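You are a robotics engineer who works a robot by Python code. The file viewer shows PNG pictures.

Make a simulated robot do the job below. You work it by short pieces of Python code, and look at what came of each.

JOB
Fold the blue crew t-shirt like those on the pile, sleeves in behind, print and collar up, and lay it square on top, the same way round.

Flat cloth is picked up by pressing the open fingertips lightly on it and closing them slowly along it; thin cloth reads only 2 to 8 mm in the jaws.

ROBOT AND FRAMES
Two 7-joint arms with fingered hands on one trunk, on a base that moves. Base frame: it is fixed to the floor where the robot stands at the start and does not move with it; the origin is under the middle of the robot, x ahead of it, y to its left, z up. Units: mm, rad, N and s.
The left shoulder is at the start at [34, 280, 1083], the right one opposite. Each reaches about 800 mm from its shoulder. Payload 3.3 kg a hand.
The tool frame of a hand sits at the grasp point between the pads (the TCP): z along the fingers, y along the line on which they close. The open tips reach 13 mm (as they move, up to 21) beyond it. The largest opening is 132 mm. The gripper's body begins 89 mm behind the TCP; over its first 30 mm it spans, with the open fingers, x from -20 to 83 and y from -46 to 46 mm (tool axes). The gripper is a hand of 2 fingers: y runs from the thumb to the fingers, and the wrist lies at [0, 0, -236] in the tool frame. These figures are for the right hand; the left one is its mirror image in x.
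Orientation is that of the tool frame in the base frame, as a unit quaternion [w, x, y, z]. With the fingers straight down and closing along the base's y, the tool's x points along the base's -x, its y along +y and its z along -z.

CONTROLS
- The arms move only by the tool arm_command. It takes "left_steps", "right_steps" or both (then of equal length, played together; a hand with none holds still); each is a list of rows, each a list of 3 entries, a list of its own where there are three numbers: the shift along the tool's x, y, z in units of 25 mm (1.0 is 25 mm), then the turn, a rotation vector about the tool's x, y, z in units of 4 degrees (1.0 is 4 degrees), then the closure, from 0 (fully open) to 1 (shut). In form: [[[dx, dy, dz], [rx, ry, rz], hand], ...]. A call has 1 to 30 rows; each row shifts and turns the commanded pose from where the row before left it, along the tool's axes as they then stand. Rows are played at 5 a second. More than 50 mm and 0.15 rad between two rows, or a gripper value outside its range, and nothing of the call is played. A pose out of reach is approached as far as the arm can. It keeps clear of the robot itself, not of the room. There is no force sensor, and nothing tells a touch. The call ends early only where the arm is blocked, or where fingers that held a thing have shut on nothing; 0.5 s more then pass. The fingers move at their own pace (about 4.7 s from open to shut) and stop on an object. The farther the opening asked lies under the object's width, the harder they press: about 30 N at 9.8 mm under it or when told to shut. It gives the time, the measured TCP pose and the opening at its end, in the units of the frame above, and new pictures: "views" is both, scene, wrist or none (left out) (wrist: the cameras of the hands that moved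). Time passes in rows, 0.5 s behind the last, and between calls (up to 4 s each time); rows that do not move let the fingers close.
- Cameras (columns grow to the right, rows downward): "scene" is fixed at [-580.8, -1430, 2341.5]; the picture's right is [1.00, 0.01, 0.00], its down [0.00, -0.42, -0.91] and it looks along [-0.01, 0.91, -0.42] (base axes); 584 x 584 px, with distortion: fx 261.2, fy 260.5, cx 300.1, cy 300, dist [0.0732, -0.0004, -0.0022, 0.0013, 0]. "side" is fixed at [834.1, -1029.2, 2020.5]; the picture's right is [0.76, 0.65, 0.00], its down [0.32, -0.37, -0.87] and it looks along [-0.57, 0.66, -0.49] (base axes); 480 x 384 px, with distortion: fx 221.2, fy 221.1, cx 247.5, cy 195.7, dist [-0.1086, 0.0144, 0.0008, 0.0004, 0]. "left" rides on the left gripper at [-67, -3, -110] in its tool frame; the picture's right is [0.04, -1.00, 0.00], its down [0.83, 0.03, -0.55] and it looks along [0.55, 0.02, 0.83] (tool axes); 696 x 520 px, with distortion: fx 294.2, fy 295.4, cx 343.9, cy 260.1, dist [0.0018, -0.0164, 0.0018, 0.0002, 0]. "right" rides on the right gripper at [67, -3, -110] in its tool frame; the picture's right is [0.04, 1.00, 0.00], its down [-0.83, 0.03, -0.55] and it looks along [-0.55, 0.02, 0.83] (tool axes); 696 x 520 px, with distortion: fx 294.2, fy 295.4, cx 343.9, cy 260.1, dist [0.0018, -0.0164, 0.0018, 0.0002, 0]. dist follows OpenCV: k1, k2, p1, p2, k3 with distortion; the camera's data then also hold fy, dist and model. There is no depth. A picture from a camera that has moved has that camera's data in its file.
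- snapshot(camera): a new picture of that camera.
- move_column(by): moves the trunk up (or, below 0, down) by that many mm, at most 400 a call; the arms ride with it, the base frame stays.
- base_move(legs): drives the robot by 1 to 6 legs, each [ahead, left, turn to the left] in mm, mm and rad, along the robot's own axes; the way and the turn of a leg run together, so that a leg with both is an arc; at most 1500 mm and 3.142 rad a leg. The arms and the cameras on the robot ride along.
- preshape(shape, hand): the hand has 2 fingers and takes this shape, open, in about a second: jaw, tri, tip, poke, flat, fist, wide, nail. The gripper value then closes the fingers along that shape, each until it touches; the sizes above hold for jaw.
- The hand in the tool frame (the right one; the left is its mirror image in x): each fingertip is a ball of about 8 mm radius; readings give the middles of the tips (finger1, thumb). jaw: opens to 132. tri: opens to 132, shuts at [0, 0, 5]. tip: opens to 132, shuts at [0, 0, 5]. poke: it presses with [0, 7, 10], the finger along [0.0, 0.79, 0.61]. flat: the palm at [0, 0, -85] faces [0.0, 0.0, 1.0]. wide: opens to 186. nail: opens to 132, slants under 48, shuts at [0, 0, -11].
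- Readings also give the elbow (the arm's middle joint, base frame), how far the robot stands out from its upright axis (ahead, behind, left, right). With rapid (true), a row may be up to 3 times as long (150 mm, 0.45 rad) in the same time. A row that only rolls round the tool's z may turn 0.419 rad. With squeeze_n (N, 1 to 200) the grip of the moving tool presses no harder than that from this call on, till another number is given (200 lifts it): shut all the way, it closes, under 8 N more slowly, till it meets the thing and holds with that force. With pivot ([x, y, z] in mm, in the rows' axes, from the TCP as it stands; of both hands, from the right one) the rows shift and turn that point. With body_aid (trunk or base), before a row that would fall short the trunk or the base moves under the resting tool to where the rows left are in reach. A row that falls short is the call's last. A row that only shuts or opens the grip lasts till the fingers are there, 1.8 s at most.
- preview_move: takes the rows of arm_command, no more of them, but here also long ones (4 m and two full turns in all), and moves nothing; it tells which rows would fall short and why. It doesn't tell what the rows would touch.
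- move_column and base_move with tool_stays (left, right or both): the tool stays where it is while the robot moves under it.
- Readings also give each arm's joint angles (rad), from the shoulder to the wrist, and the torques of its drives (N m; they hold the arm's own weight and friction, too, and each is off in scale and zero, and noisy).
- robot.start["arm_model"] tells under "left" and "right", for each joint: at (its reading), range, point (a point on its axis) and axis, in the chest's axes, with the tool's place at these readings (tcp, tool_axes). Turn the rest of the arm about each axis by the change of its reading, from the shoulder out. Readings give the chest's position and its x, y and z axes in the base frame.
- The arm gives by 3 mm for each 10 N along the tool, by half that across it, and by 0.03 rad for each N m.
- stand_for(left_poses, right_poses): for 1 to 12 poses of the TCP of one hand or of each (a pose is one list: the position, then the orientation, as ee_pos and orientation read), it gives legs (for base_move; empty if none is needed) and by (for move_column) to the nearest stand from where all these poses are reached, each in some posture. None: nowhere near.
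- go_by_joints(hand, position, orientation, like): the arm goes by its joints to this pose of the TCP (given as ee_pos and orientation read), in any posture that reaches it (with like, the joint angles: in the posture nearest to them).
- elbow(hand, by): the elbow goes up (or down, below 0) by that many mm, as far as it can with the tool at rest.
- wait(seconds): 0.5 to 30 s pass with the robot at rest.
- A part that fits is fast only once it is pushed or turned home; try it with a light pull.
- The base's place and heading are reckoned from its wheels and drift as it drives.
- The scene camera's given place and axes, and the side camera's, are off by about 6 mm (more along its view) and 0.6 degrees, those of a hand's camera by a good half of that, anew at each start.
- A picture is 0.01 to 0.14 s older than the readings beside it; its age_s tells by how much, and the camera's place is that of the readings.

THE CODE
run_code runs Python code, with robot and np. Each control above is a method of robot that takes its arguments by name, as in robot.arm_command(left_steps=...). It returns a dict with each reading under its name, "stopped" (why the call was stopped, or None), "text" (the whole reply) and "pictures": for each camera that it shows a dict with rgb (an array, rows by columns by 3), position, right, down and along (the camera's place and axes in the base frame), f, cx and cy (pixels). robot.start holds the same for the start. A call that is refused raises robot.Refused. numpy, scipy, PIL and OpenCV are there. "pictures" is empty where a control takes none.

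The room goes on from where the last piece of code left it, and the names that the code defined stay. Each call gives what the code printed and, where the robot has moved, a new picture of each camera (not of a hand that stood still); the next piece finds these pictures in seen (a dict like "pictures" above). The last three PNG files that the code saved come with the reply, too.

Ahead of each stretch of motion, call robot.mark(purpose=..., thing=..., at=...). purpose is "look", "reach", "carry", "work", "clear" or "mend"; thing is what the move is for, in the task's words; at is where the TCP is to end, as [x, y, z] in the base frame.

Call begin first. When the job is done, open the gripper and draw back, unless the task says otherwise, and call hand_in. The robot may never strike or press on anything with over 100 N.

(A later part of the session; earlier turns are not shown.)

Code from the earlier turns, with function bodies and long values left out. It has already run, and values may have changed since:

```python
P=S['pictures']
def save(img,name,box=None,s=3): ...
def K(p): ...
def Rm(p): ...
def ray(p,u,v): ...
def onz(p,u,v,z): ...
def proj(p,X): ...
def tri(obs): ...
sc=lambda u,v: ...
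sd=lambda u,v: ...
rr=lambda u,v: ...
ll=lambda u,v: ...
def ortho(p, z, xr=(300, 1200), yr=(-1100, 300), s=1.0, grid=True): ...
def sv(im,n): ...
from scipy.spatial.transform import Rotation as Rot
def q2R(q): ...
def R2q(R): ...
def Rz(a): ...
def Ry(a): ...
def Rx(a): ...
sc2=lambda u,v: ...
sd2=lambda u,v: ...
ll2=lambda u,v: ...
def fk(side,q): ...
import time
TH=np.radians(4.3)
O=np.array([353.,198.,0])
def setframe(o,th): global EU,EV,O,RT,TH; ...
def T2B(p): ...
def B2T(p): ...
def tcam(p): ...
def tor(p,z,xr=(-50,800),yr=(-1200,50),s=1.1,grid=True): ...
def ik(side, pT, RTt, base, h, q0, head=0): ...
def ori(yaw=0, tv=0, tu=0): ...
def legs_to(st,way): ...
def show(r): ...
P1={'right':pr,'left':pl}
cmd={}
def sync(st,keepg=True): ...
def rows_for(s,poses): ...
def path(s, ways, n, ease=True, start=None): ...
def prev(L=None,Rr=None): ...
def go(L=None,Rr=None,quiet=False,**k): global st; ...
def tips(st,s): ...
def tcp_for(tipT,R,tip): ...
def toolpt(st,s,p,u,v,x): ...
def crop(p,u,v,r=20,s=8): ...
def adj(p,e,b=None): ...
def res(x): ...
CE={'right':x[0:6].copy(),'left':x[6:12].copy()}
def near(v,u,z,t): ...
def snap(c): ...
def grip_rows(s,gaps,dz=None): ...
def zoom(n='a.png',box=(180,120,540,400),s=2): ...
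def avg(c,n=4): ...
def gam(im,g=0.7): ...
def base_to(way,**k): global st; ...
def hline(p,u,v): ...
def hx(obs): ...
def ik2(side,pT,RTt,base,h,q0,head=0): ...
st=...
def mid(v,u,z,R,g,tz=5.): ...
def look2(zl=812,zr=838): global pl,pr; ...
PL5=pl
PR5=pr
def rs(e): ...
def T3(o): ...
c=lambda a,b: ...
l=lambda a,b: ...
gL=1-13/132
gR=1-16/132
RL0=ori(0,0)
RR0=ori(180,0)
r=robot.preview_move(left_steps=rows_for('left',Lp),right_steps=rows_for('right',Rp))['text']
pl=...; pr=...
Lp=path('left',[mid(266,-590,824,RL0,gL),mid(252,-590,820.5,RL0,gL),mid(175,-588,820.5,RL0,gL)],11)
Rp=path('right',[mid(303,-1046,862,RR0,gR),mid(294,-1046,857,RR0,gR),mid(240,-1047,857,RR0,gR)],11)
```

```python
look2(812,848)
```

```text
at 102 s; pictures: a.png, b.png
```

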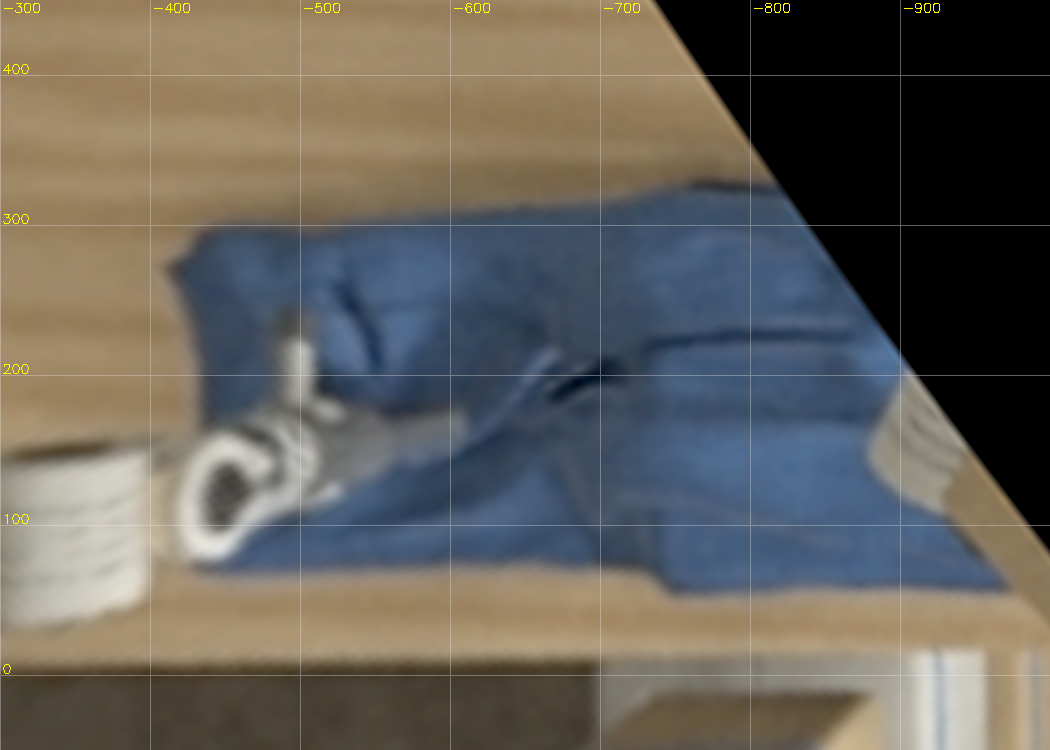

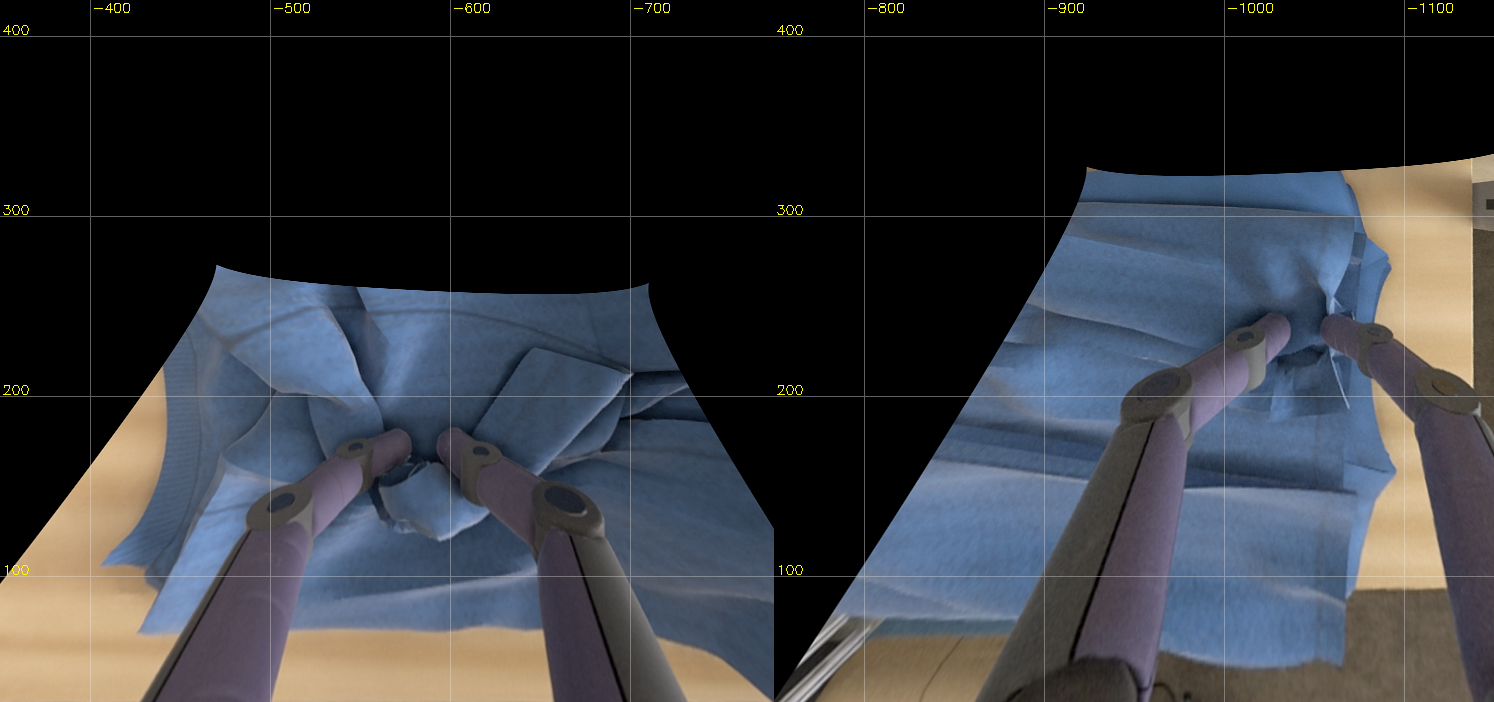

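```python
gW=1-108/132
Lp=path('left',[mid(178,-588,850,RL0,gL),mid(225,-578,865,RL0,gW),mid(258,-570,850,RL0,gW)],16)+[mid(258,-570,z,RL0,gW) for z in (840,830,823,820)]
go(Lp,None,views='wrist')
Lp=path('left',[mid(305,-570,820,RL0,gW)],7); Rp=path('right',[mid(280,-1047,857,RR0,gR)],7)
go(Lp,Rp,views='wrist'); look2(812,848)
```

```text
t 106.1 stopped None base [-167.1 -742.9] 0.05 chest [256.6, -557.9, 1196.6] [0.9965, 0.0777, -0.0294]
left [ 258.8 -566.7  822.9] w 105.5 [[0.2, 62.1, 5.3], [-0.3, -63.5, 4.4]] q [1.768, 0.223, -2.187, 1.52, -1.002, 0.188, -1.845] tq [13.37, 1.34, 5.36, -0.37, 0.1, 0.0, -0.06]
right [  240.9 -1046.    861.4] w 14.5 [[-0.1, 16.1, 5.3], [0.0, -17.0, 5.3]] q [1.824, 0.656, -2.065, 1.737, -1.194, 0.113, -2.082] tq [9.82, -1.22, 4.23, -0.94, 0.0, -0.04, -0.01]
  err left [ 0.8  3.3 -2.1] [ 0.11 -0.12 -0.06]
  err right [ 0.9  1.  -0.6] [-0.24 -0.22  0.06]
t 107.9 stopped None base [-167.1 -742.9] 0.05 chest [257.1, -557.9, 1192.2] [0.9965, 0.0777, -0.0308]
left [ 305.9 -567.6  823.2] w 105.5 [[0.2, 62.1, 5.3], [-0.3, -63.5, 4.4]] q [1.738, 0.129, -2.208, 1.215, -1.023, 0.332, -2.011] tq [14.5, 0.84, 4.46, -0.95, 0.07, -0.07, -0.06]
right [  280.1 -1045.6   861.3] w 14.5 [[-0.1, 16.1, 5.3], [0.0, -17.0, 5.3]] q [1.815, 0.562, -2.079, 1.508, -1.192, 0.201, -2.201] tq [10.66, -0.52, 4.23, -1.23, 0.1, -0.13, 0.04]
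  err left [ 0.9  2.4 -1.8] [ 0.11 -0.12 -0.06]
  err right [ 0.1  1.4 -0.7] [-0.23 -0.11  0.06]
at 108 s; pictures: scene, right, left, side, a.png, b.png
```

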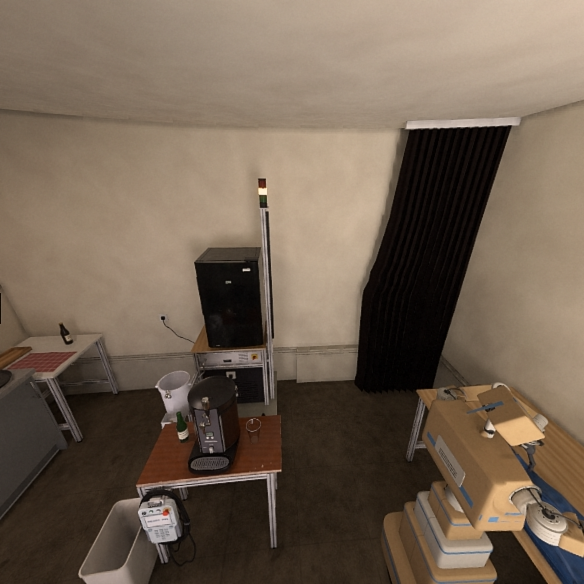

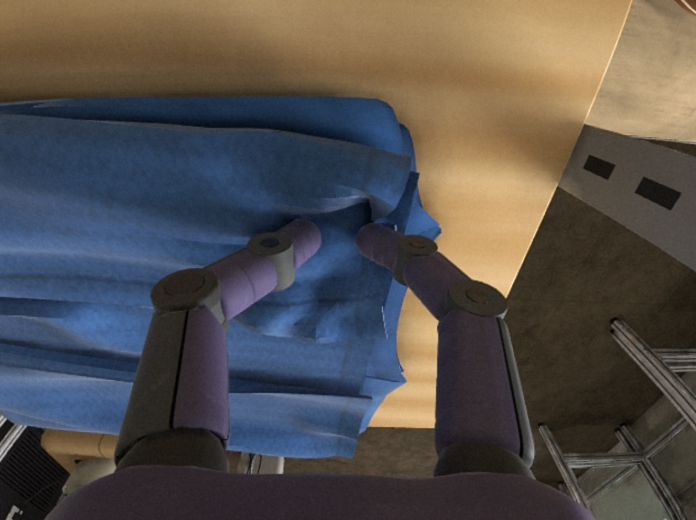

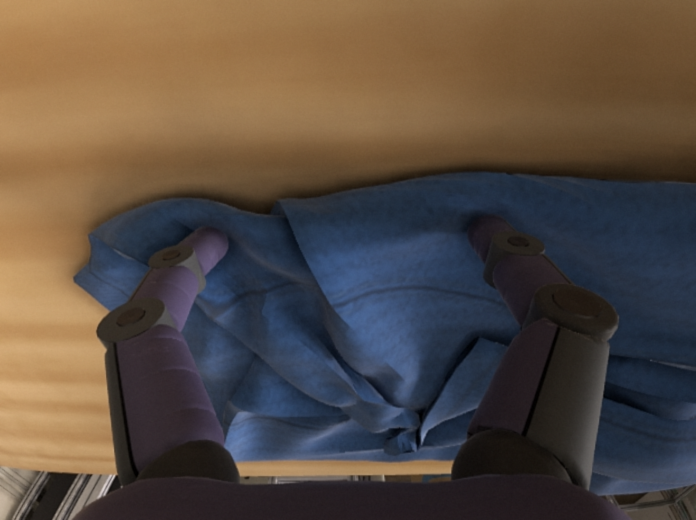

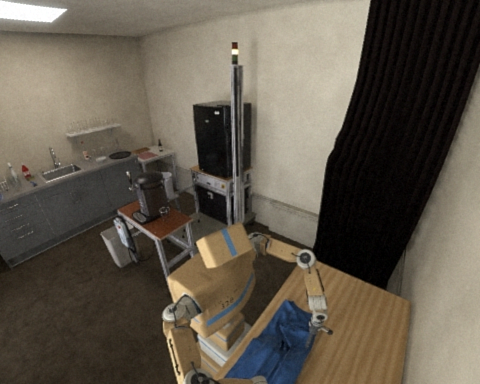

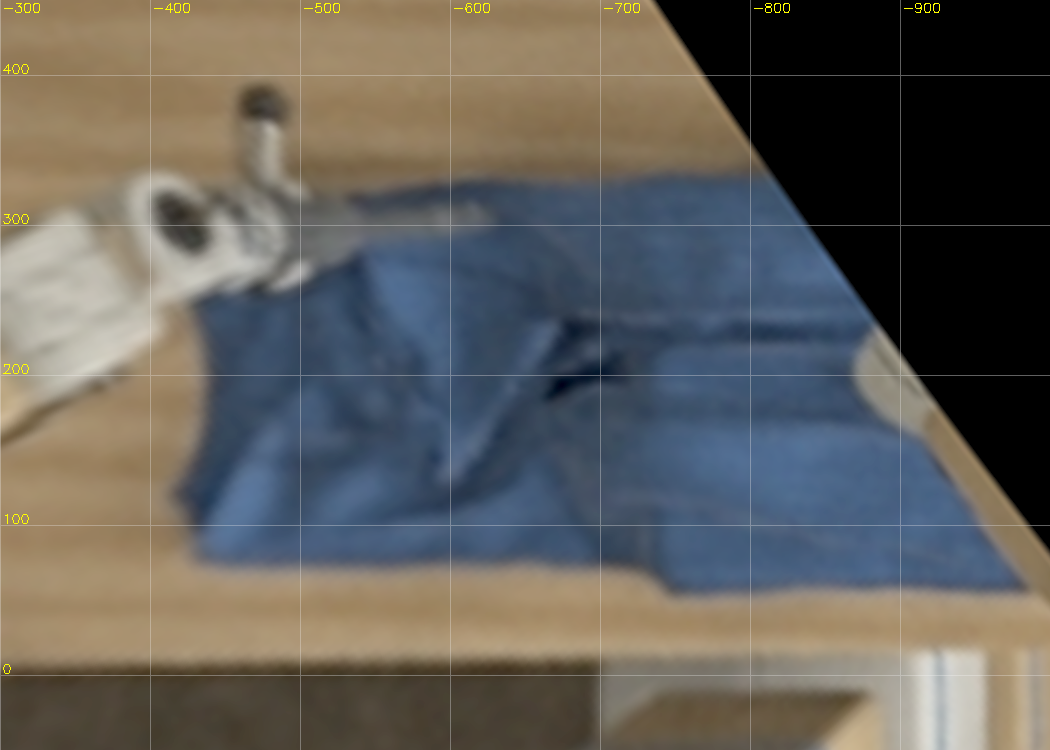

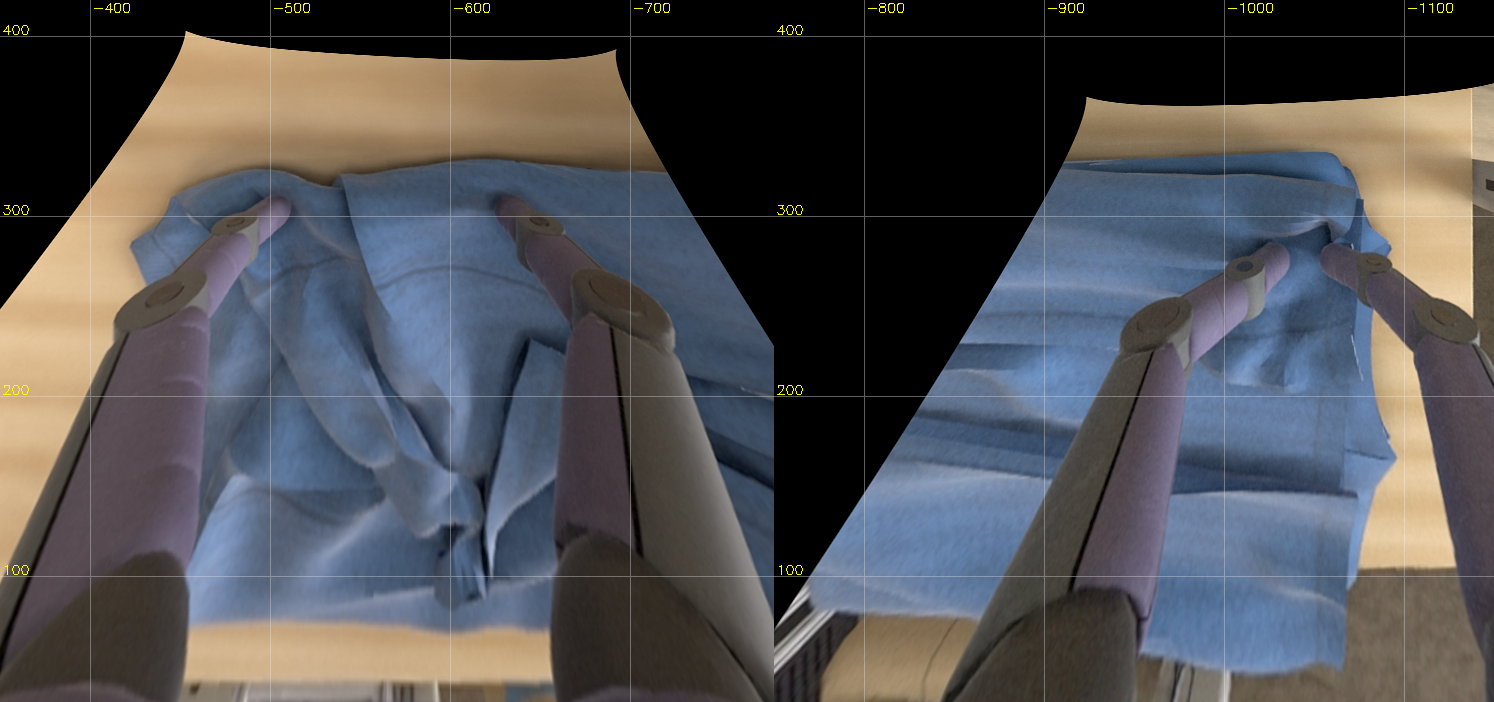

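```python
def armpts(side,q,base,h,head):
    pitch=np.interp(h,[1083,1353],[4.1,0.4]); off=np.interp(h,[1083,1353],[17.5,5])
    Rb=Rz(head); Cc=Rb@Ry(pitch); cp=np.array([base[0],base[1],h])+Rb@np.array([off,0,0])
    p,R,pts=fk(side,q); cam=p+R@np.array([67 if side=='right' else -67,0,-110]); 
    ch=[pts[1],pts[3],pts[5],p-R[:,2]*90]
    S_=np.concatenate([np.linspace(a,b,8) for a,b in zip(ch,ch[1:])]+[[cam]])
    return S_@Cc.T+cp,S_
def chest_d(Sc):
    Q=Sc[8:]; dx=np.maximum(np.abs(Q[:,0]-0)-(125-35*np.minimum(1,(Q[:,1]/200)**2)),0); dy=np.maximum(np.abs(Q[:,1])-205,0); dz=np.maximum(np.abs(Q[:,2]+50)-175,0)
    return np.sqrt(dx**2+dy**2+dz**2).min()
def plate_d(base,head):
    a=np.linspace(0,2*np.pi,200); c=np.stack([np.sign(np.cos(a))*170+90*np.cos(a),np.sign(np.sin(a))*165+90*np.sin(a)],1)
    c=np.concatenate([np.linspace(c[i],c[i+1],6) for i in range(199)])
    c=c@Rz(head)[:2,:2].T+base
    d=lambda u0: np.hypot(np.maximum(25-c[:,0],0),np.maximum(np.abs(c[:,1]-u0)-22,0)).min()
    return round(d(-1135)),round(d(-16))
def test(head,H,bv,b0,b1,keys):
    q={'left':np.array([1.8,0.2,-2.2,1.5,-1,0.2,-1.2]),'right':np.array([1.8,0.3,-2.1,1.4,-1.1,0.3,0.3])}
    print('head',head,'H',H,'plate',plate_d([bv,b0],head),plate_d([bv,b1],head))
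    for (u,z,tv,tu,bi) in keys:
        b=(bv,(b0,b1)[bi]); A={};out=''
        for s,v in [('left',287),('right',128)]:
            q[s],e=ik2(s,[v,u,z],ori(0,tv,tu),b,H,q[s],head); A[s],Sc=armpts(s,q[s],b,H,head)
            out+=f' {s} {q[s].round(2)} e{e:.0f} ch{chest_d(Sc):.0f} rack{np.hypot(np.maximum(292-A[s][:,0],0),np.maximum(A[s][:,1]+1175,0)).min():.0f}'
        print(' ',u,out,'arms',np.linalg.norm(A['left'][:,None]-A['right'][None],axis=2).min().round())
for head,H,bv,b0,b1 in [(-30,1160,-190,-450,-830),(-40,1160,-190,-420,-850),(-45,1140,-190,-400,-860)]:
    test(head,H,bv,b0,b1,[(-434,813,8,0,0),(-580,960,10,0,0),(-580+b1-b0,960,12,8,1),(-1045,880,15,20,1),(-1095,880,15,10,1)])
```

```text
head -30 H 1160 plate (370, 210) (73, 540)
  -434  left [ 1.93  0.43 -2.26  1.87 -1.01 -0.01 -1.24] e0 ch254 rack741 right [ 1.35 -0.35 -1.54  1.41 -1.33 -0.39  1.13] e61 ch91 rack548 arms 185.0
  -580  left [ 2.17 -0.03 -2.15  1.32 -1.18  0.51 -1.31] e0 ch182 rack595 right [ 2.01 -0.24 -1.59  1.52 -1.42  0.22  1.27] e0 ch133 rack534 arms 153.0
  -960  left [ 2.16 -0.24 -2.3   1.1  -1.25  0.67 -1.39] e0 ch166 rack190 right [ 1.94 -0.09 -1.54  1.65 -1.33  0.17  1.26] e0 ch138 rack273 arms 146.0
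  -1045  left [ 1.81 -0.35 -2.06  0.75 -1.42  0.24 -1.52] e64 ch174 rack155 right [ 1.67  0.33 -1.65  1.78 -1.07  0.04  0.89] e0 ch203 rack211 arms 154.0
  -1095  left [ 1.76 -0.35 -1.93  0.67 -1.33  0.1  -1.58] e62 ch174 rack122 right [ 1.74  0.33 -1.7   1.78 -1.16 -0.01  0.91] e0 ch224 rack198 arms 154.0
head -40 H 1160 plate (406, 177) (97, 534)
  -434  left [ 1.96  0.57 -2.3   2.01 -1.04 -0.08 -1.1 ] e0 ch254 rack741 right [ 1.31 -0.35 -1.53  1.43 -1.28 -0.42  0.93] e70 ch90 rack584 arms 198.0
  -580  left [ 2.19  0.13 -2.15  1.48 -1.22  0.45 -1.17] e0 ch198 rack595 right [ 2.   -0.35 -1.59  1.31 -1.42  0.24  0.99] e0 ch148 rack589 arms 157.0
  -1010  left [ 2.17 -0.05 -2.25  1.27 -1.3   0.58 -1.26] e0 ch181 rack143 right [ 1.92 -0.2  -1.54  1.42 -1.34  0.21  0.98] e0 ch155 rack238 arms 154.0
  -1045  left [ 1.85 -0.35 -2.42  0.75 -1.42  0.61 -1.44] e21 ch177 rack105 right [ 1.65  0.05 -1.62  1.52 -1.1   0.11  0.75] e0 ch195 rack211 arms 150.0
  -1095  left [ 1.88 -0.35 -2.44  0.76 -1.22  0.61 -1.33] e18 ch176 rack79 right [ 1.72  0.06 -1.67  1.52 -1.17  0.05  0.77] e0 ch216 rack198 arms 153.0
head -45 H 1140 plate (431, 153) (76, 535)
  -434  left [ 2.04  0.65 -2.29  2.1  -1.09 -0.06 -1.01] e0 ch249 rack741 right [ 1.41 -0.35 -1.55  1.47 -1.25 -0.33  0.91] e73 ch87 rack602 arms 203.0
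  -580  left [ 2.25  0.19 -2.16  1.51 -1.25  0.48 -1.14] e0 ch201 rack595 right [ 2.16 -0.35 -1.72  1.31 -1.22  0.42  0.96] e6 ch135 rack618 arms 161.0
  -1040  left [ 2.23  0.   -2.27  1.31 -1.33  0.62 -1.23] e0 ch181 rack115 right [ 2.09 -0.26 -1.7   1.34 -1.16  0.42  0.93] e0 ch159 rack220 arms 154.0
  -1045  left [ 1.93 -0.29 -2.52  0.88 -1.42  0.73 -1.37] e3 ch184 rack83 right [ 1.81 -0.08 -1.77  1.45 -0.94  0.27  0.81] e0 ch188 rack211 arms 147.0
  -1095  left [ 1.93 -0.29 -2.46  0.81 -1.31  0.67 -1.33] e0 ch184 rack61 right [ 1.88 -0.09 -1.82  1.45 -1.01  0.23  0.81] e0 ch203 rack198 arms 148.0
at 108 s; pictures: none, as the robot has not moved
```

```python
import itertools
def feas(head,H,bv,du,z,tv,tu,far,q0s):
    A={};qs={}
    for s in ['left','right']:
        v=287 if s==far else 128
        yaw=0 if ((s==far)==(s=='left')) else 180
        q,e=ik2(s,[v,du,z],ori(yaw,tv,tu),(bv,0),H,q0s[s],head)
        if e>2: return None
        A[s],Sc=armpts(s,q,(bv,0),H,head); qs[s]=q
        if chest_d(Sc)<70: return None
    if np.linalg.norm(A['left'][:,None]-A['right'][None],axis=2).min()<125: return None
    return qs
t0=time.time()
for far,head,bv in [('left',0,-260),('right',0,-260),('left',-20,-230),('left',-35,-200),('left',-50,-190)]:
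  for H in [1150,1280]:
    q0={'left':np.array([1.8,0.1,-2.,1.5,-1.1,0.2,-1.4 if far=='left' else 1.2]),'right':np.array([1.7,0.1,-1.7,1.5,-1.1,0.2,1.0 if far=='left' else -1.6])}
    o=''
    for nm,z,tv,tu in [('start',813,15,0),('high',960,18,0),('end',880,20,15)]:
        ok=[du for du in range(-320,201,40) if feas(head,H,bv,du,z,tv,tu,far,q0)]
        o+=f' {nm} {(ok[0],ok[-1]) if ok else None}'
    bmin=min(b for b in range(-1100,-700,10) if plate_d([bv,b],head)[0]>=25)
    print(far,head,bv,H,o,'base u min',bmin)
print(time.time()-t0)
```

```text
left 0 -260 1150  start None high None end None base u min -1100
left 0 -260 1280  start None high None end None base u min -1100
right 0 -260 1150  start None high None end None base u min -1100
right 0 -260 1280  start None high None end None base u min -1100
left -20 -230 1150  start (-120, -80) high (-120, -40) end (-40, 0) base u min -1000
left -20 -230 1280  start (-80, -40) high (-160, -80) end (-80, 40) base u min -1000
left -35 -200 1150  start (-200, -120) high (-200, -120) end (-120, -40) base u min -940
left -35 -200 1280  start (-160, -120) high (-200, -120) end (-120, -40) base u min -940
left -50 -190 1150  start (-320, -240) high (-320, -200) end (-240, -120) base u min -920
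left -50 -190 1280  start (-280, -240) high (-320, -200) end (-200, -120) base u min -920
19.26684021949768
at 108 s; pictures: none, as the robot has not moved
```

```python
q0={'left':np.array([1.9,0.1,-2.2,1.5,-1.1,0.3,-1.2]),'right':np.array([1.7,0.0,-1.7,1.5,-1.1,0.2,0.9])}
for head,bv,H in [(-40,-195,1193),(-40,-195,1140),(-45,-190,1193),(-45,-175,1193),(-50,-180,1193)]:
    o=''
    for nm,z,tv,tu in [('start',813,5,0),('start',813,12,0),('high',980,15,0),('end',878,15,20),('end',878,15,30),('brush',860,10,0)]:
        ok=[du for du in range(-340,0,20) if feas(head,H,bv,du,z,tv,tu,'left',q0)]
        o+=f' {nm}{tv},{tu} {(ok[0],ok[-1]) if ok else None}'
    bmin=min(b for b in range(-1100,-700,5) if plate_d([bv,b],head)[0]>=30); bmax=max(b for b in range(-500,-100,5) if plate_d([bv,b],head)[1]>=30)
    print(head,bv,H,o,'base u',bmin,bmax)
```

```text
-40 -195 1193  start5,0 (-240, -220) start12,0 (-240, -160) high15,0 (-260, -140) end15,20 (-140, -40) end15,30 (-80, -20) brush10,0 (-260, -180) base u -920 -215
-40 -195 1140  start5,0 (-240, -200) start12,0 (-260, -160) high15,0 (-240, -140) end15,20 (-140, -40) end15,30 (-80, -20) brush10,0 (-260, -180) base u -920 -215
-45 -190 1193  start5,0 None start12,0 (-280, -200) high15,0 (-280, -180) end15,20 (-180, -80) end15,30 (-100, -40) brush10,0 (-280, -200) base u -920 -225
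-45 -175 1193  start5,0 (-280, -240) start12,0 (-280, -180) high15,0 (-280, -160) end15,20 (-180, -60) end15,30 (-100, -20) brush10,0 (-280, -180) base u -900 -225
-50 -180 1193  start5,0 None start12,0 (-300, -220) high15,0 (-320, -200) end15,20 (-200, -100) end15,30 (-120, -60) brush10,0 (-320, -240) base u -905 -205
at 108 s; pictures: none, as the robot has not moved
```

```python
print('curtain foot',[B2T(onz(P['left'],u,v,20)).round() for u,v in [(103,133),(85,88),(50,25),(40,185)]])
for s,v in [('left',287),('right',128)]:
    q,e_=ik2(s,[v,-434,813],ori(0,12),(-195,-244),1193,q0[s],-40); A,_=armpts(s,q,(-195,-244),1193,-40); print(s,q.round(2),A[[0,7,15]].round())
G32=1-32/132
Lp=path('left',[([303,-570,865],RL0,gW),([265,-565,965],ori(25,14),G32)],15)
Rp=path('right',[([279,-1046,900],RR0,gR),([215,-900,985],ori(70,12),G32)],15)
Lp=path('left',[([303,-570,865],RL0,gW),([265,-565,965],ori(25,14),G32)],21)
Rp=path('right',[([279,-1046,900],RR0,gR),([215,-900,985],ori(85,12),G32)],21)
r=robot.preview_move(left_steps=rows_for('left',Lp),right_steps=rows_for('right',Rp))['text'];print(r)
if r.startswith('every row'):
    robot.mark(purpose='reach',thing='blue crew t-shirt: collar points',at=T2B([287,-436,815]).tolist())
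    go(Lp,Rp,views='wrist')
    pl=avg('left',3);pr=avg('right',3);PL6=pl;PR6=pr
    sv(gam(tor(pl,812,(30,400),(-830,-370),2.4),0.6),'a.png'); sv(gam(tor(pr,830,(30,400),(-1000,-370),2),0.6),'b.png')
```

```text
curtain foot [array([-58., 770.,  20.]), array([ 93., 754.,  20.]), array([289., 778.,  20.]), array([-212., 1156.,   20.])]
left [ 1.74 -0.03 -2.3   1.18 -1.01  0.18 -1.18] [[   8.  -47. 1193.]
 [ 212. -256. 1211.]
 [ 238. -434. 1044.]]
right [ 1.6  -0.31 -1.94  1.28 -1.09 -0.07  0.91] [[-352. -476. 1193.]
 [ -73. -563. 1180.]
 [  79. -434. 1044.]]
every row is in reach
left fingertips at the last pose, as now bent (base frame): [[631.0, -289.0, 952.0], [691.0, -398.0, 965.0]]
right fingertips at the last pose, as now bent (base frame): [[620.0, -682.0, 976.0], [651.0, -683.0, 982.0]]
t 113.3 stopped None base [-167.1 -742.9] 0.05 chest [256.2, -557.0, 1192.9] [0.9965, 0.0777, -0.0299]
left [ 265.2 -562.5  962.5] w 32.0 [[0.4, 23.5, 4.7], [-0.6, -23.7, 5.6]] q [2.073, 0.38, -1.962, 1.902, -1.215, 0.101, -1.208] tq [11.49, 0.49, 5.42, -1.58, 0.07, -0.11, -0.07]
right [ 215.  -899.2  984.1] w 29.0 [[-0.3, 22.4, 5.7], [-0.5, -23.9, 5.2]] q [2.171, 0.319, -1.909, 2.065, -1.216, 0.197, 0.236] tq [8.5, 0.85, 3.76, -2.49, -0.02, -0.21, -0.02]
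  err left [ 0.2  2.5 -2.5] [-0.02 -0.02  0.11]
  err right [-0.   0.8 -0.9] [-0.12 -0.12  0.28]
at 113 s; pictures: scene, right, left, side, a.png, b.png
```

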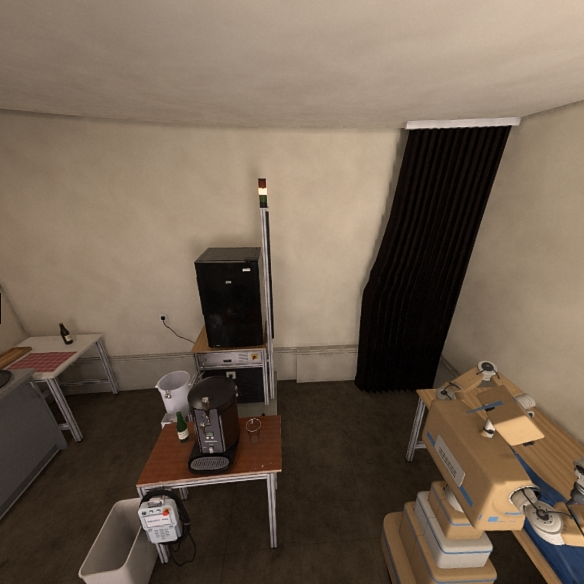

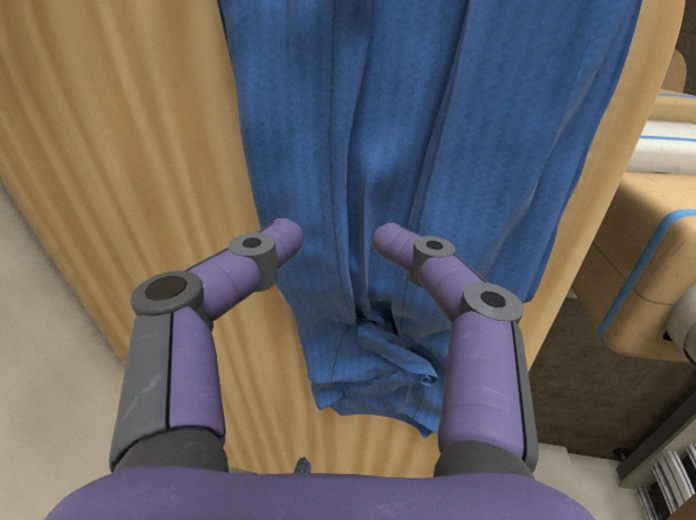

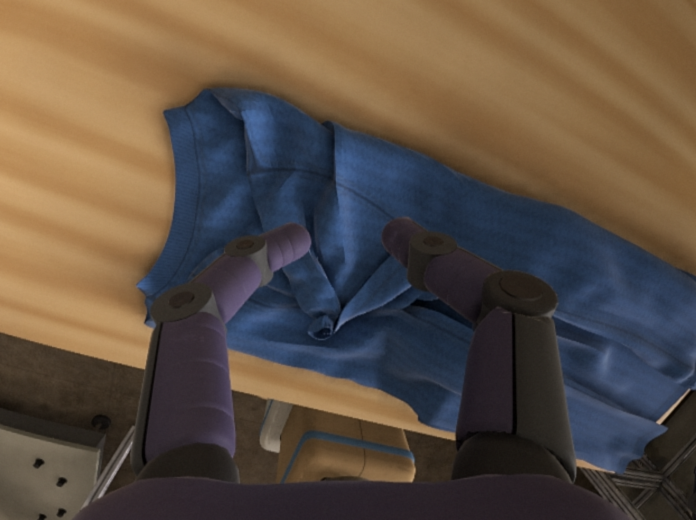

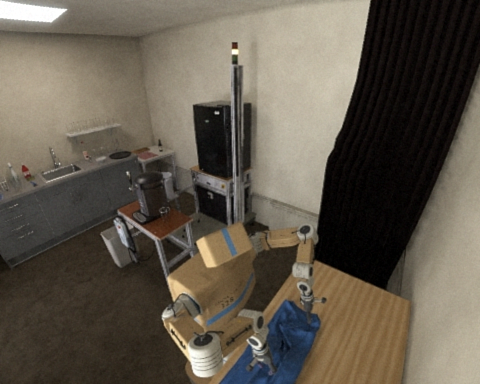

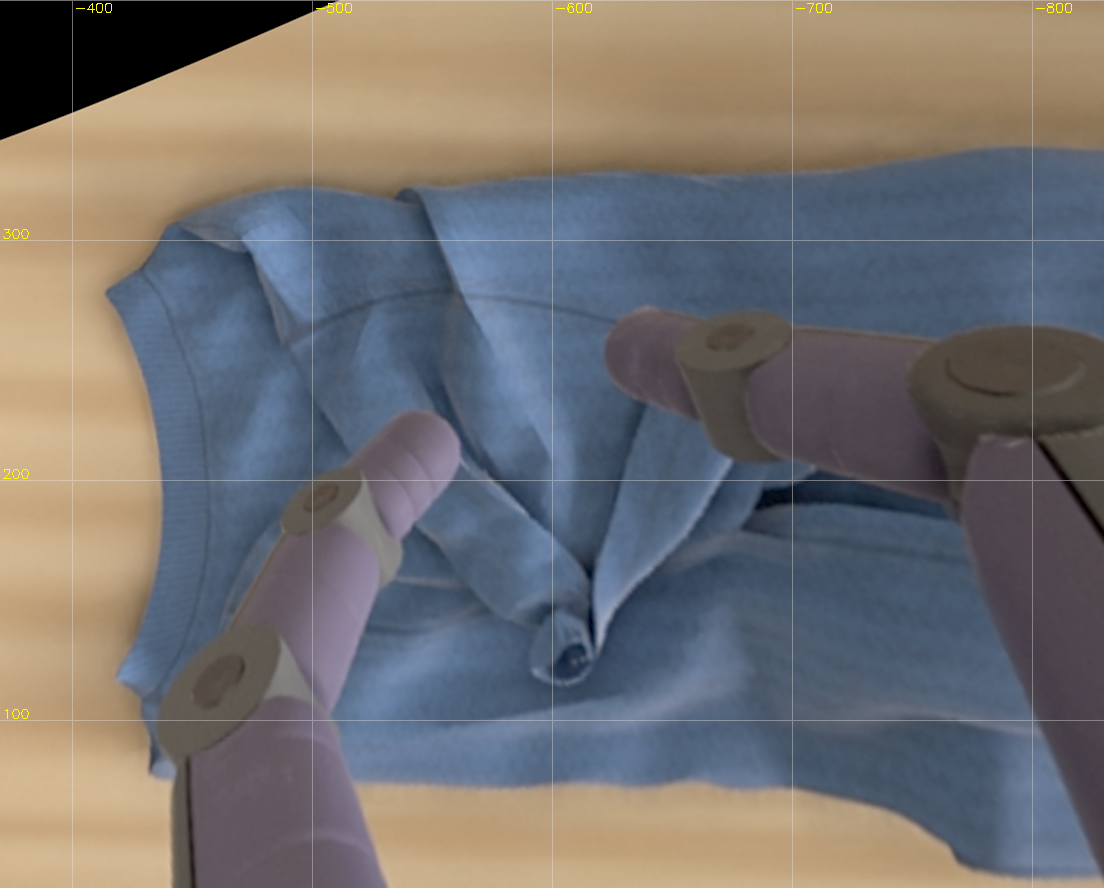

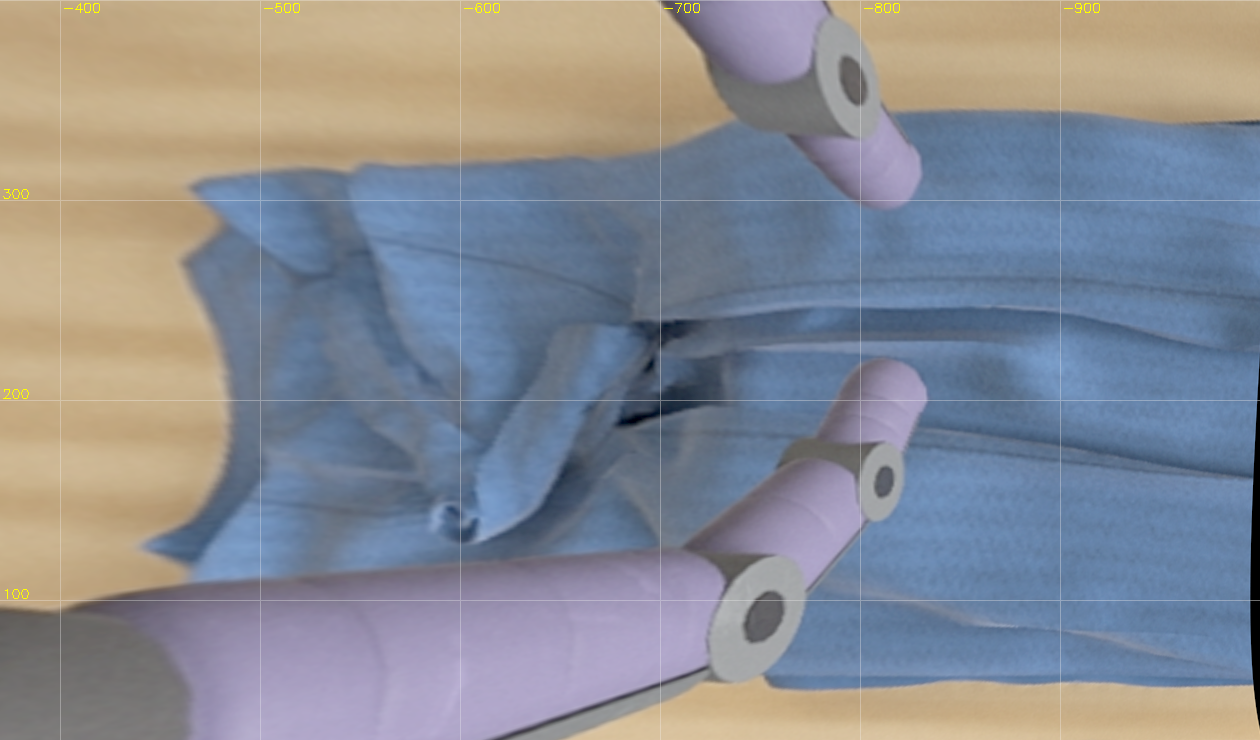

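```python
base_to([(-195,-250,-40)])
sync(st)
for s,d in [('left',[0.3,0.8,-1.5]),('right',[0.2,0.5,-0.7])]:
    p,R,g=cmd[s]; cmd[s]=(p-d,R,g)
print(B2T(st['chest position']),np.degrees(np.arctan2(st['chest axes'][0][1],st['chest axes'][0][0])-TH))
```

```text
[[-198.62005966120748, 463.05255588547107, -0.6990825429619756]]
t 116.6 stopped None base [-188.8 -252.9] -41.43 chest [190.7, -76.7, 1192.9] [0.7948, -0.6061, -0.03]
left [ 251.7 -404.   962.4] w 32.0 [[0.4, 23.5, 4.7], [-0.6, -23.7, 5.6]] q [2.073, 0.38, -1.962, 1.902, -1.215, 0.101, -1.21] tq [12.43, 1.04, 5.62, -0.93, -0.01, -0.14, 0.0]
right [ -10.  -621.7  983.7] w 29.0 [[-0.3, 22.4, 5.7], [-0.5, -23.9, 5.2]] q [2.169, 0.319, -1.911, 2.063, -1.216, 0.197, 0.236] tq [9.04, -0.21, 4.1, -2.25, -0.06, -0.12, 0.04]
  err left [-1.   1.8 -2.6]
  err right [-3.4  2.  -1.3]
[-182.43980343 -261.75770882 1192.9       ] -41.628483386929936
at 117 s; pictures: scene, right, left, side
```

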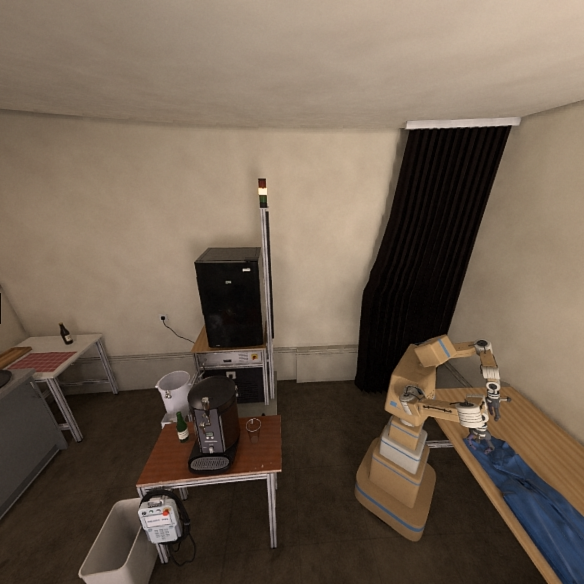

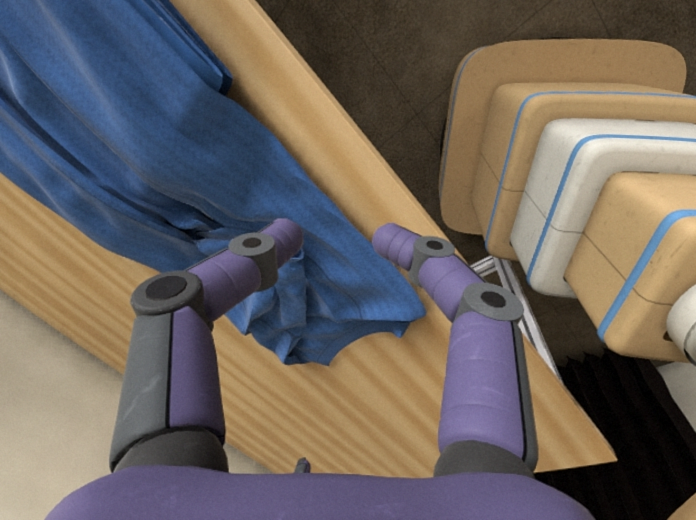

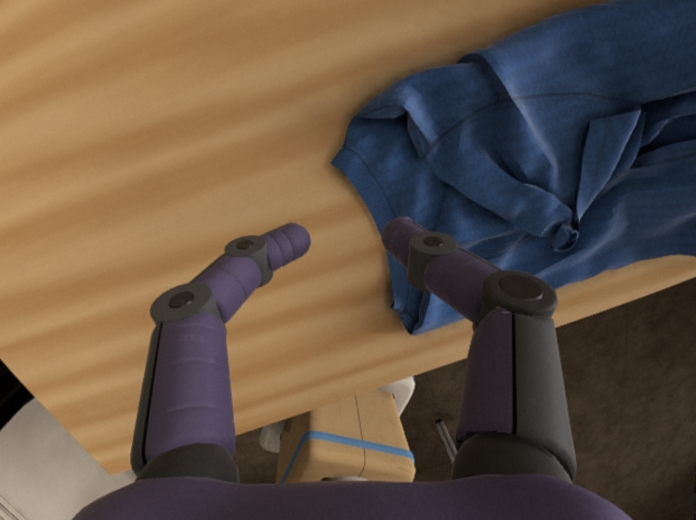

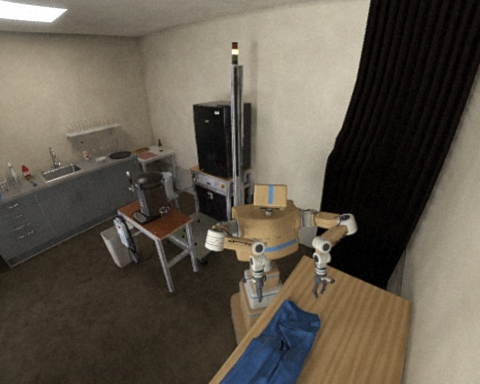

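```python
pl=avg('left',3);pr=avg('right',3);PL7=pl;PR7=pr
sv(np.vstack([gam(tor(pl,802,(-30,380),(-850,30),1.4)),gam(tor(pr,802,(-30,380),(-850,30),1.4))]),'a.png')
print('table corner L',B2T(onz(pl,108,474,800)),'R',B2T(onz(pr,617,461,800)),'old L1',B2T(onz(adj(P1['left'],CE['left']),128,252,800)))
print('edge R',B2T(onz(pr,262,5,800)),B2T(onz(pr,440,232,800)),'edge L',B2T(onz(pl,690,278,800)),B2T(onz(pl,400,382,800)))
print('far tip',T3([(pl,331,161),(pr,328,366)]),'near tip',T3([(pl,392,307),(pr,402,337)]),'near corner',T3([(pl,412,335),(pr,425,314)]))
```

```text
table corner L [ 15.3687       1.43718977 800.        ] R [ 11.87341983   1.9646791  800.        ] old L1 [  4.48930053   4.08007349 800.        ]
edge R [  -5.48254266 -769.51763094  800.        ] [   1.4610098 -513.3952467  800.       ] edge L [   1.3535845  -786.13204318  800.        ] [   3.22528097 -403.59200699  800.        ]
far tip (array([ 278., -415.,  802.]), [[-0.2, 0.3], [-0.1, -0.1]]) near tip (array([ 121., -423.,  818.]), [[-0.4, 0.6], [-0.5, -0.3]]) near corner (array([  75., -435.,  813.]), [[0.2, -0.3], [0.4, 0.2]])
at 117 s; pictures: a.png
```

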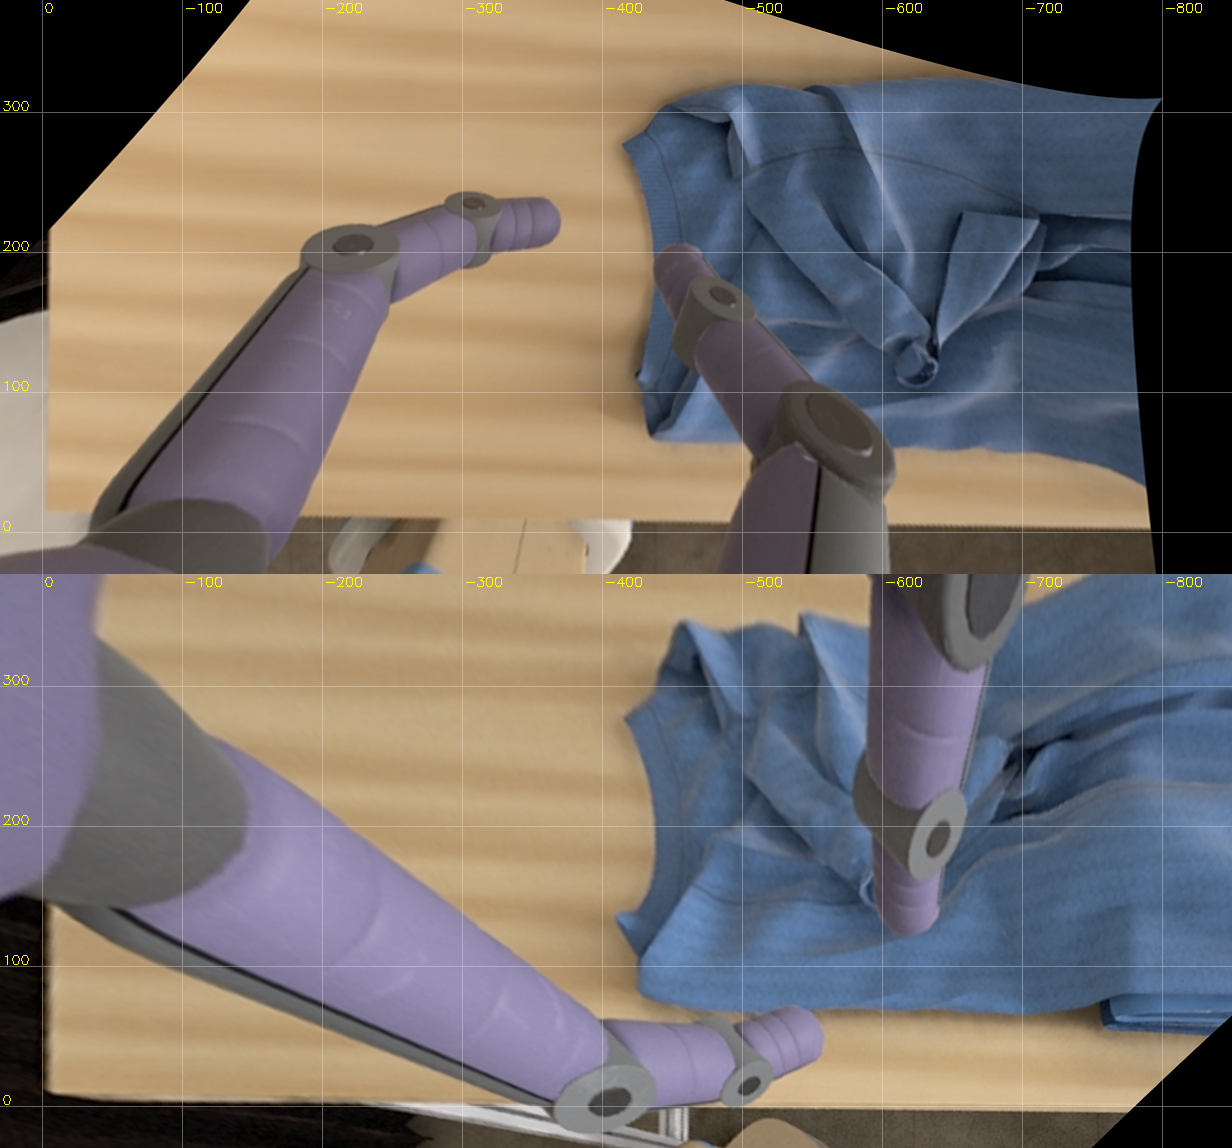

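```python
def reframe(dth,cur,new):
    # rotate frame by dth deg and shift so that point 'cur' (old coords) reads 'new'
    keep={s:(T2B(cmd[s][0]),RT@cmd[s][1],cmd[s][2]) for s in cmd}
    pb=T2B([cur[0],cur[1],0]); setframe(O,TH+np.radians(dth)); setframe(pb-RT@np.array([new[0],new[1],0.]),TH)
    for s,(p,R,g) in keep.items(): cmd[s]=(B2T(p),RT.T@R,g)
reframe(-1.43,(13.5,1.7),(5,-1))
print('far tip',T3([(pl,331,161),(pr,328,366)]),'near tip',T3([(pl,392,307),(pr,402,337)]),'near corner',T3([(pl,412,335),(pr,425,314)]));show(st)
R12=ori(0,12)
Lp=path('left',[mid(280,-434,855,R12,G32)],14); Rp=path('right',[([70,-510,950],ori(18,12),G32),mid(124,-446,860,R12,G32)],14)
r=robot.preview_move(left_steps=rows_for('left',Lp),right_steps=rows_for('right',Rp))['text'];print(r)
```

```text
far tip (array([ 280., -411.,  802.]), [[-0.2, 0.3], [-0.1, -0.1]]) near tip (array([ 123., -423.,  818.]), [[-0.4, 0.6], [-0.5, -0.3]]) near corner (array([  78., -436.,  813.]), [[0.2, -0.3], [0.4, 0.2]])
t 116.6 stopped None base [-190.9 -260.5] -40.0 chest [190.7, -76.7, 1192.9] [0.7948, -0.6061, -0.03]
left [ 253.3 -400.6  962.4] w 32.0 [[0.4, 23.5, 4.7], [-0.6, -23.7, 5.6]] q [2.073, 0.38, -1.962, 1.902, -1.215, 0.101, -1.21] tq [12.43, 1.04, 5.62, -0.93, -0.01, -0.14, 0.0]
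right [  -3.  -624.8  983.7] w 29.0 [[-0.3, 22.4, 5.7], [-0.5, -23.9, 5.2]] q [2.169, 0.319, -1.911, 2.063, -1.216, 0.197, 0.236] tq [9.04, -0.21, 4.1, -2.25, -0.06, -0.12, 0.04]
every row is in reach
left fingertips at the last pose, as now bent (base frame): [[662.0, -193.0, 854.0], [664.0, -241.0, 854.0]]
right fingertips at the last pose, as now bent (base frame): [[507.0, -214.0, 858.0], [509.0, -261.0, 860.0]]
at 117 s; pictures: scene, side
```

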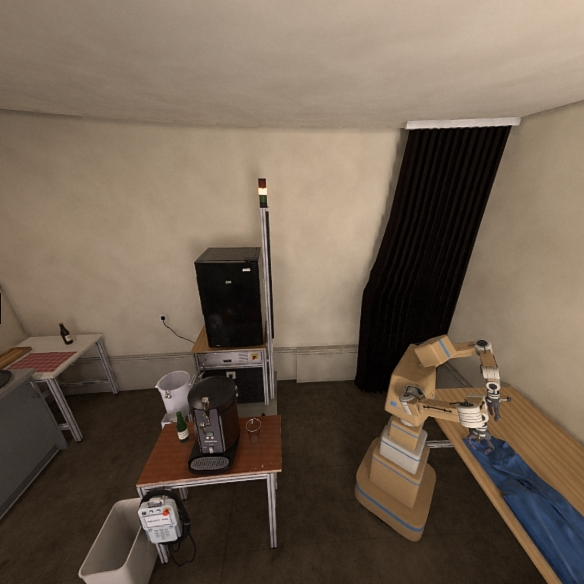

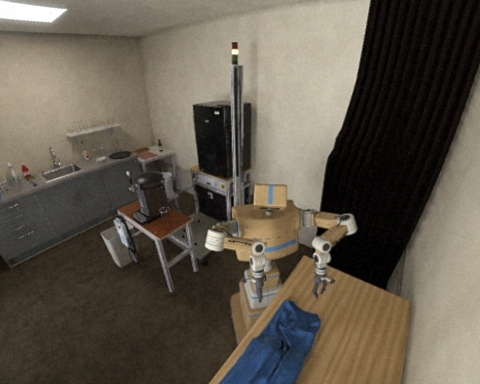

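```python
def rows_long(s,poses):
    p,R,g=cmd[s]; rows=[]
    for (p2,R2,g2) in poses:
        d=R.T@(np.array(p2,float)-p); rv=Rot.from_matrix(R.T@R2).as_rotvec()
        rows.append([(d/25).tolist(),(np.degrees(rv)/4).tolist(),float(g2)]); p,R=np.array(p2,float),R2
    return rows
def seq(v,du): return [mid(v,-434+du,808,R12,1),mid(v,-470+du,865,R12,1),mid(v,-475+du,980,ori(0,15),1),mid(v,-420+du,925,ori(0,15,12),1),mid(v,-385+du,872,ori(0,15,22),1)]
print(robot.preview_move(left_steps=rows_long('left',Lp+seq(280,0)),right_steps=rows_long('right',Rp+seq(124,-6)))['text'])
go(Lp,Rp,views='wrist')
pl=avg('left',3);pr=avg('right',3)
sv(np.hstack([gam(tor(pl,804,(180,350),(-540,-370),4),0.6),gam(tor(pr,810,(40,210),(-540,-370),4),0.6)]),'a.png')
```

```text
every row is in reach
left fingertips at the last pose, as now bent (base frame): [[657.0, -146.0, 879.0], [664.0, -190.0, 862.0]]
right fingertips at the last pose, as now bent (base frame): [[502.0, -160.0, 879.0], [509.0, -204.0, 863.0]]
t 120.3 stopped None base [-190.9 -260.9] -40.0 chest [192.1, -76.4, 1187.6] [0.7949, -0.6059, -0.0319]
left [ 279.5 -432.8  858.4] w 32.0 [[0.4, 23.5, 4.7], [-0.6, -23.7, 5.6]] q [1.81, 0.119, -2.084, 1.414, -1.203, 0.087, -1.148] tq [12.99, 0.65, 4.76, -1.17, -0.15, -0.01, -0.11]
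right [ 124.2 -445.3  864.4] w 29.0 [[-0.3, 22.4, 5.7], [-0.5, -23.9, 5.2]] q [1.73, -0.286, -1.836, 1.419, -1.178, -0.016, 1.021] tq [8.97, 1.05, 4.16, -0.76, 0.09, -0.06, 0.01]
  err left [ 0.5  1.2 -1.5] [-0.19  0.17  0.11]
  err right [ 1.2  0.7 -0.5] [ 0.05 -0.18 -0.1 ]
at 120 s; pictures: scene, right, left, side, a.png
```

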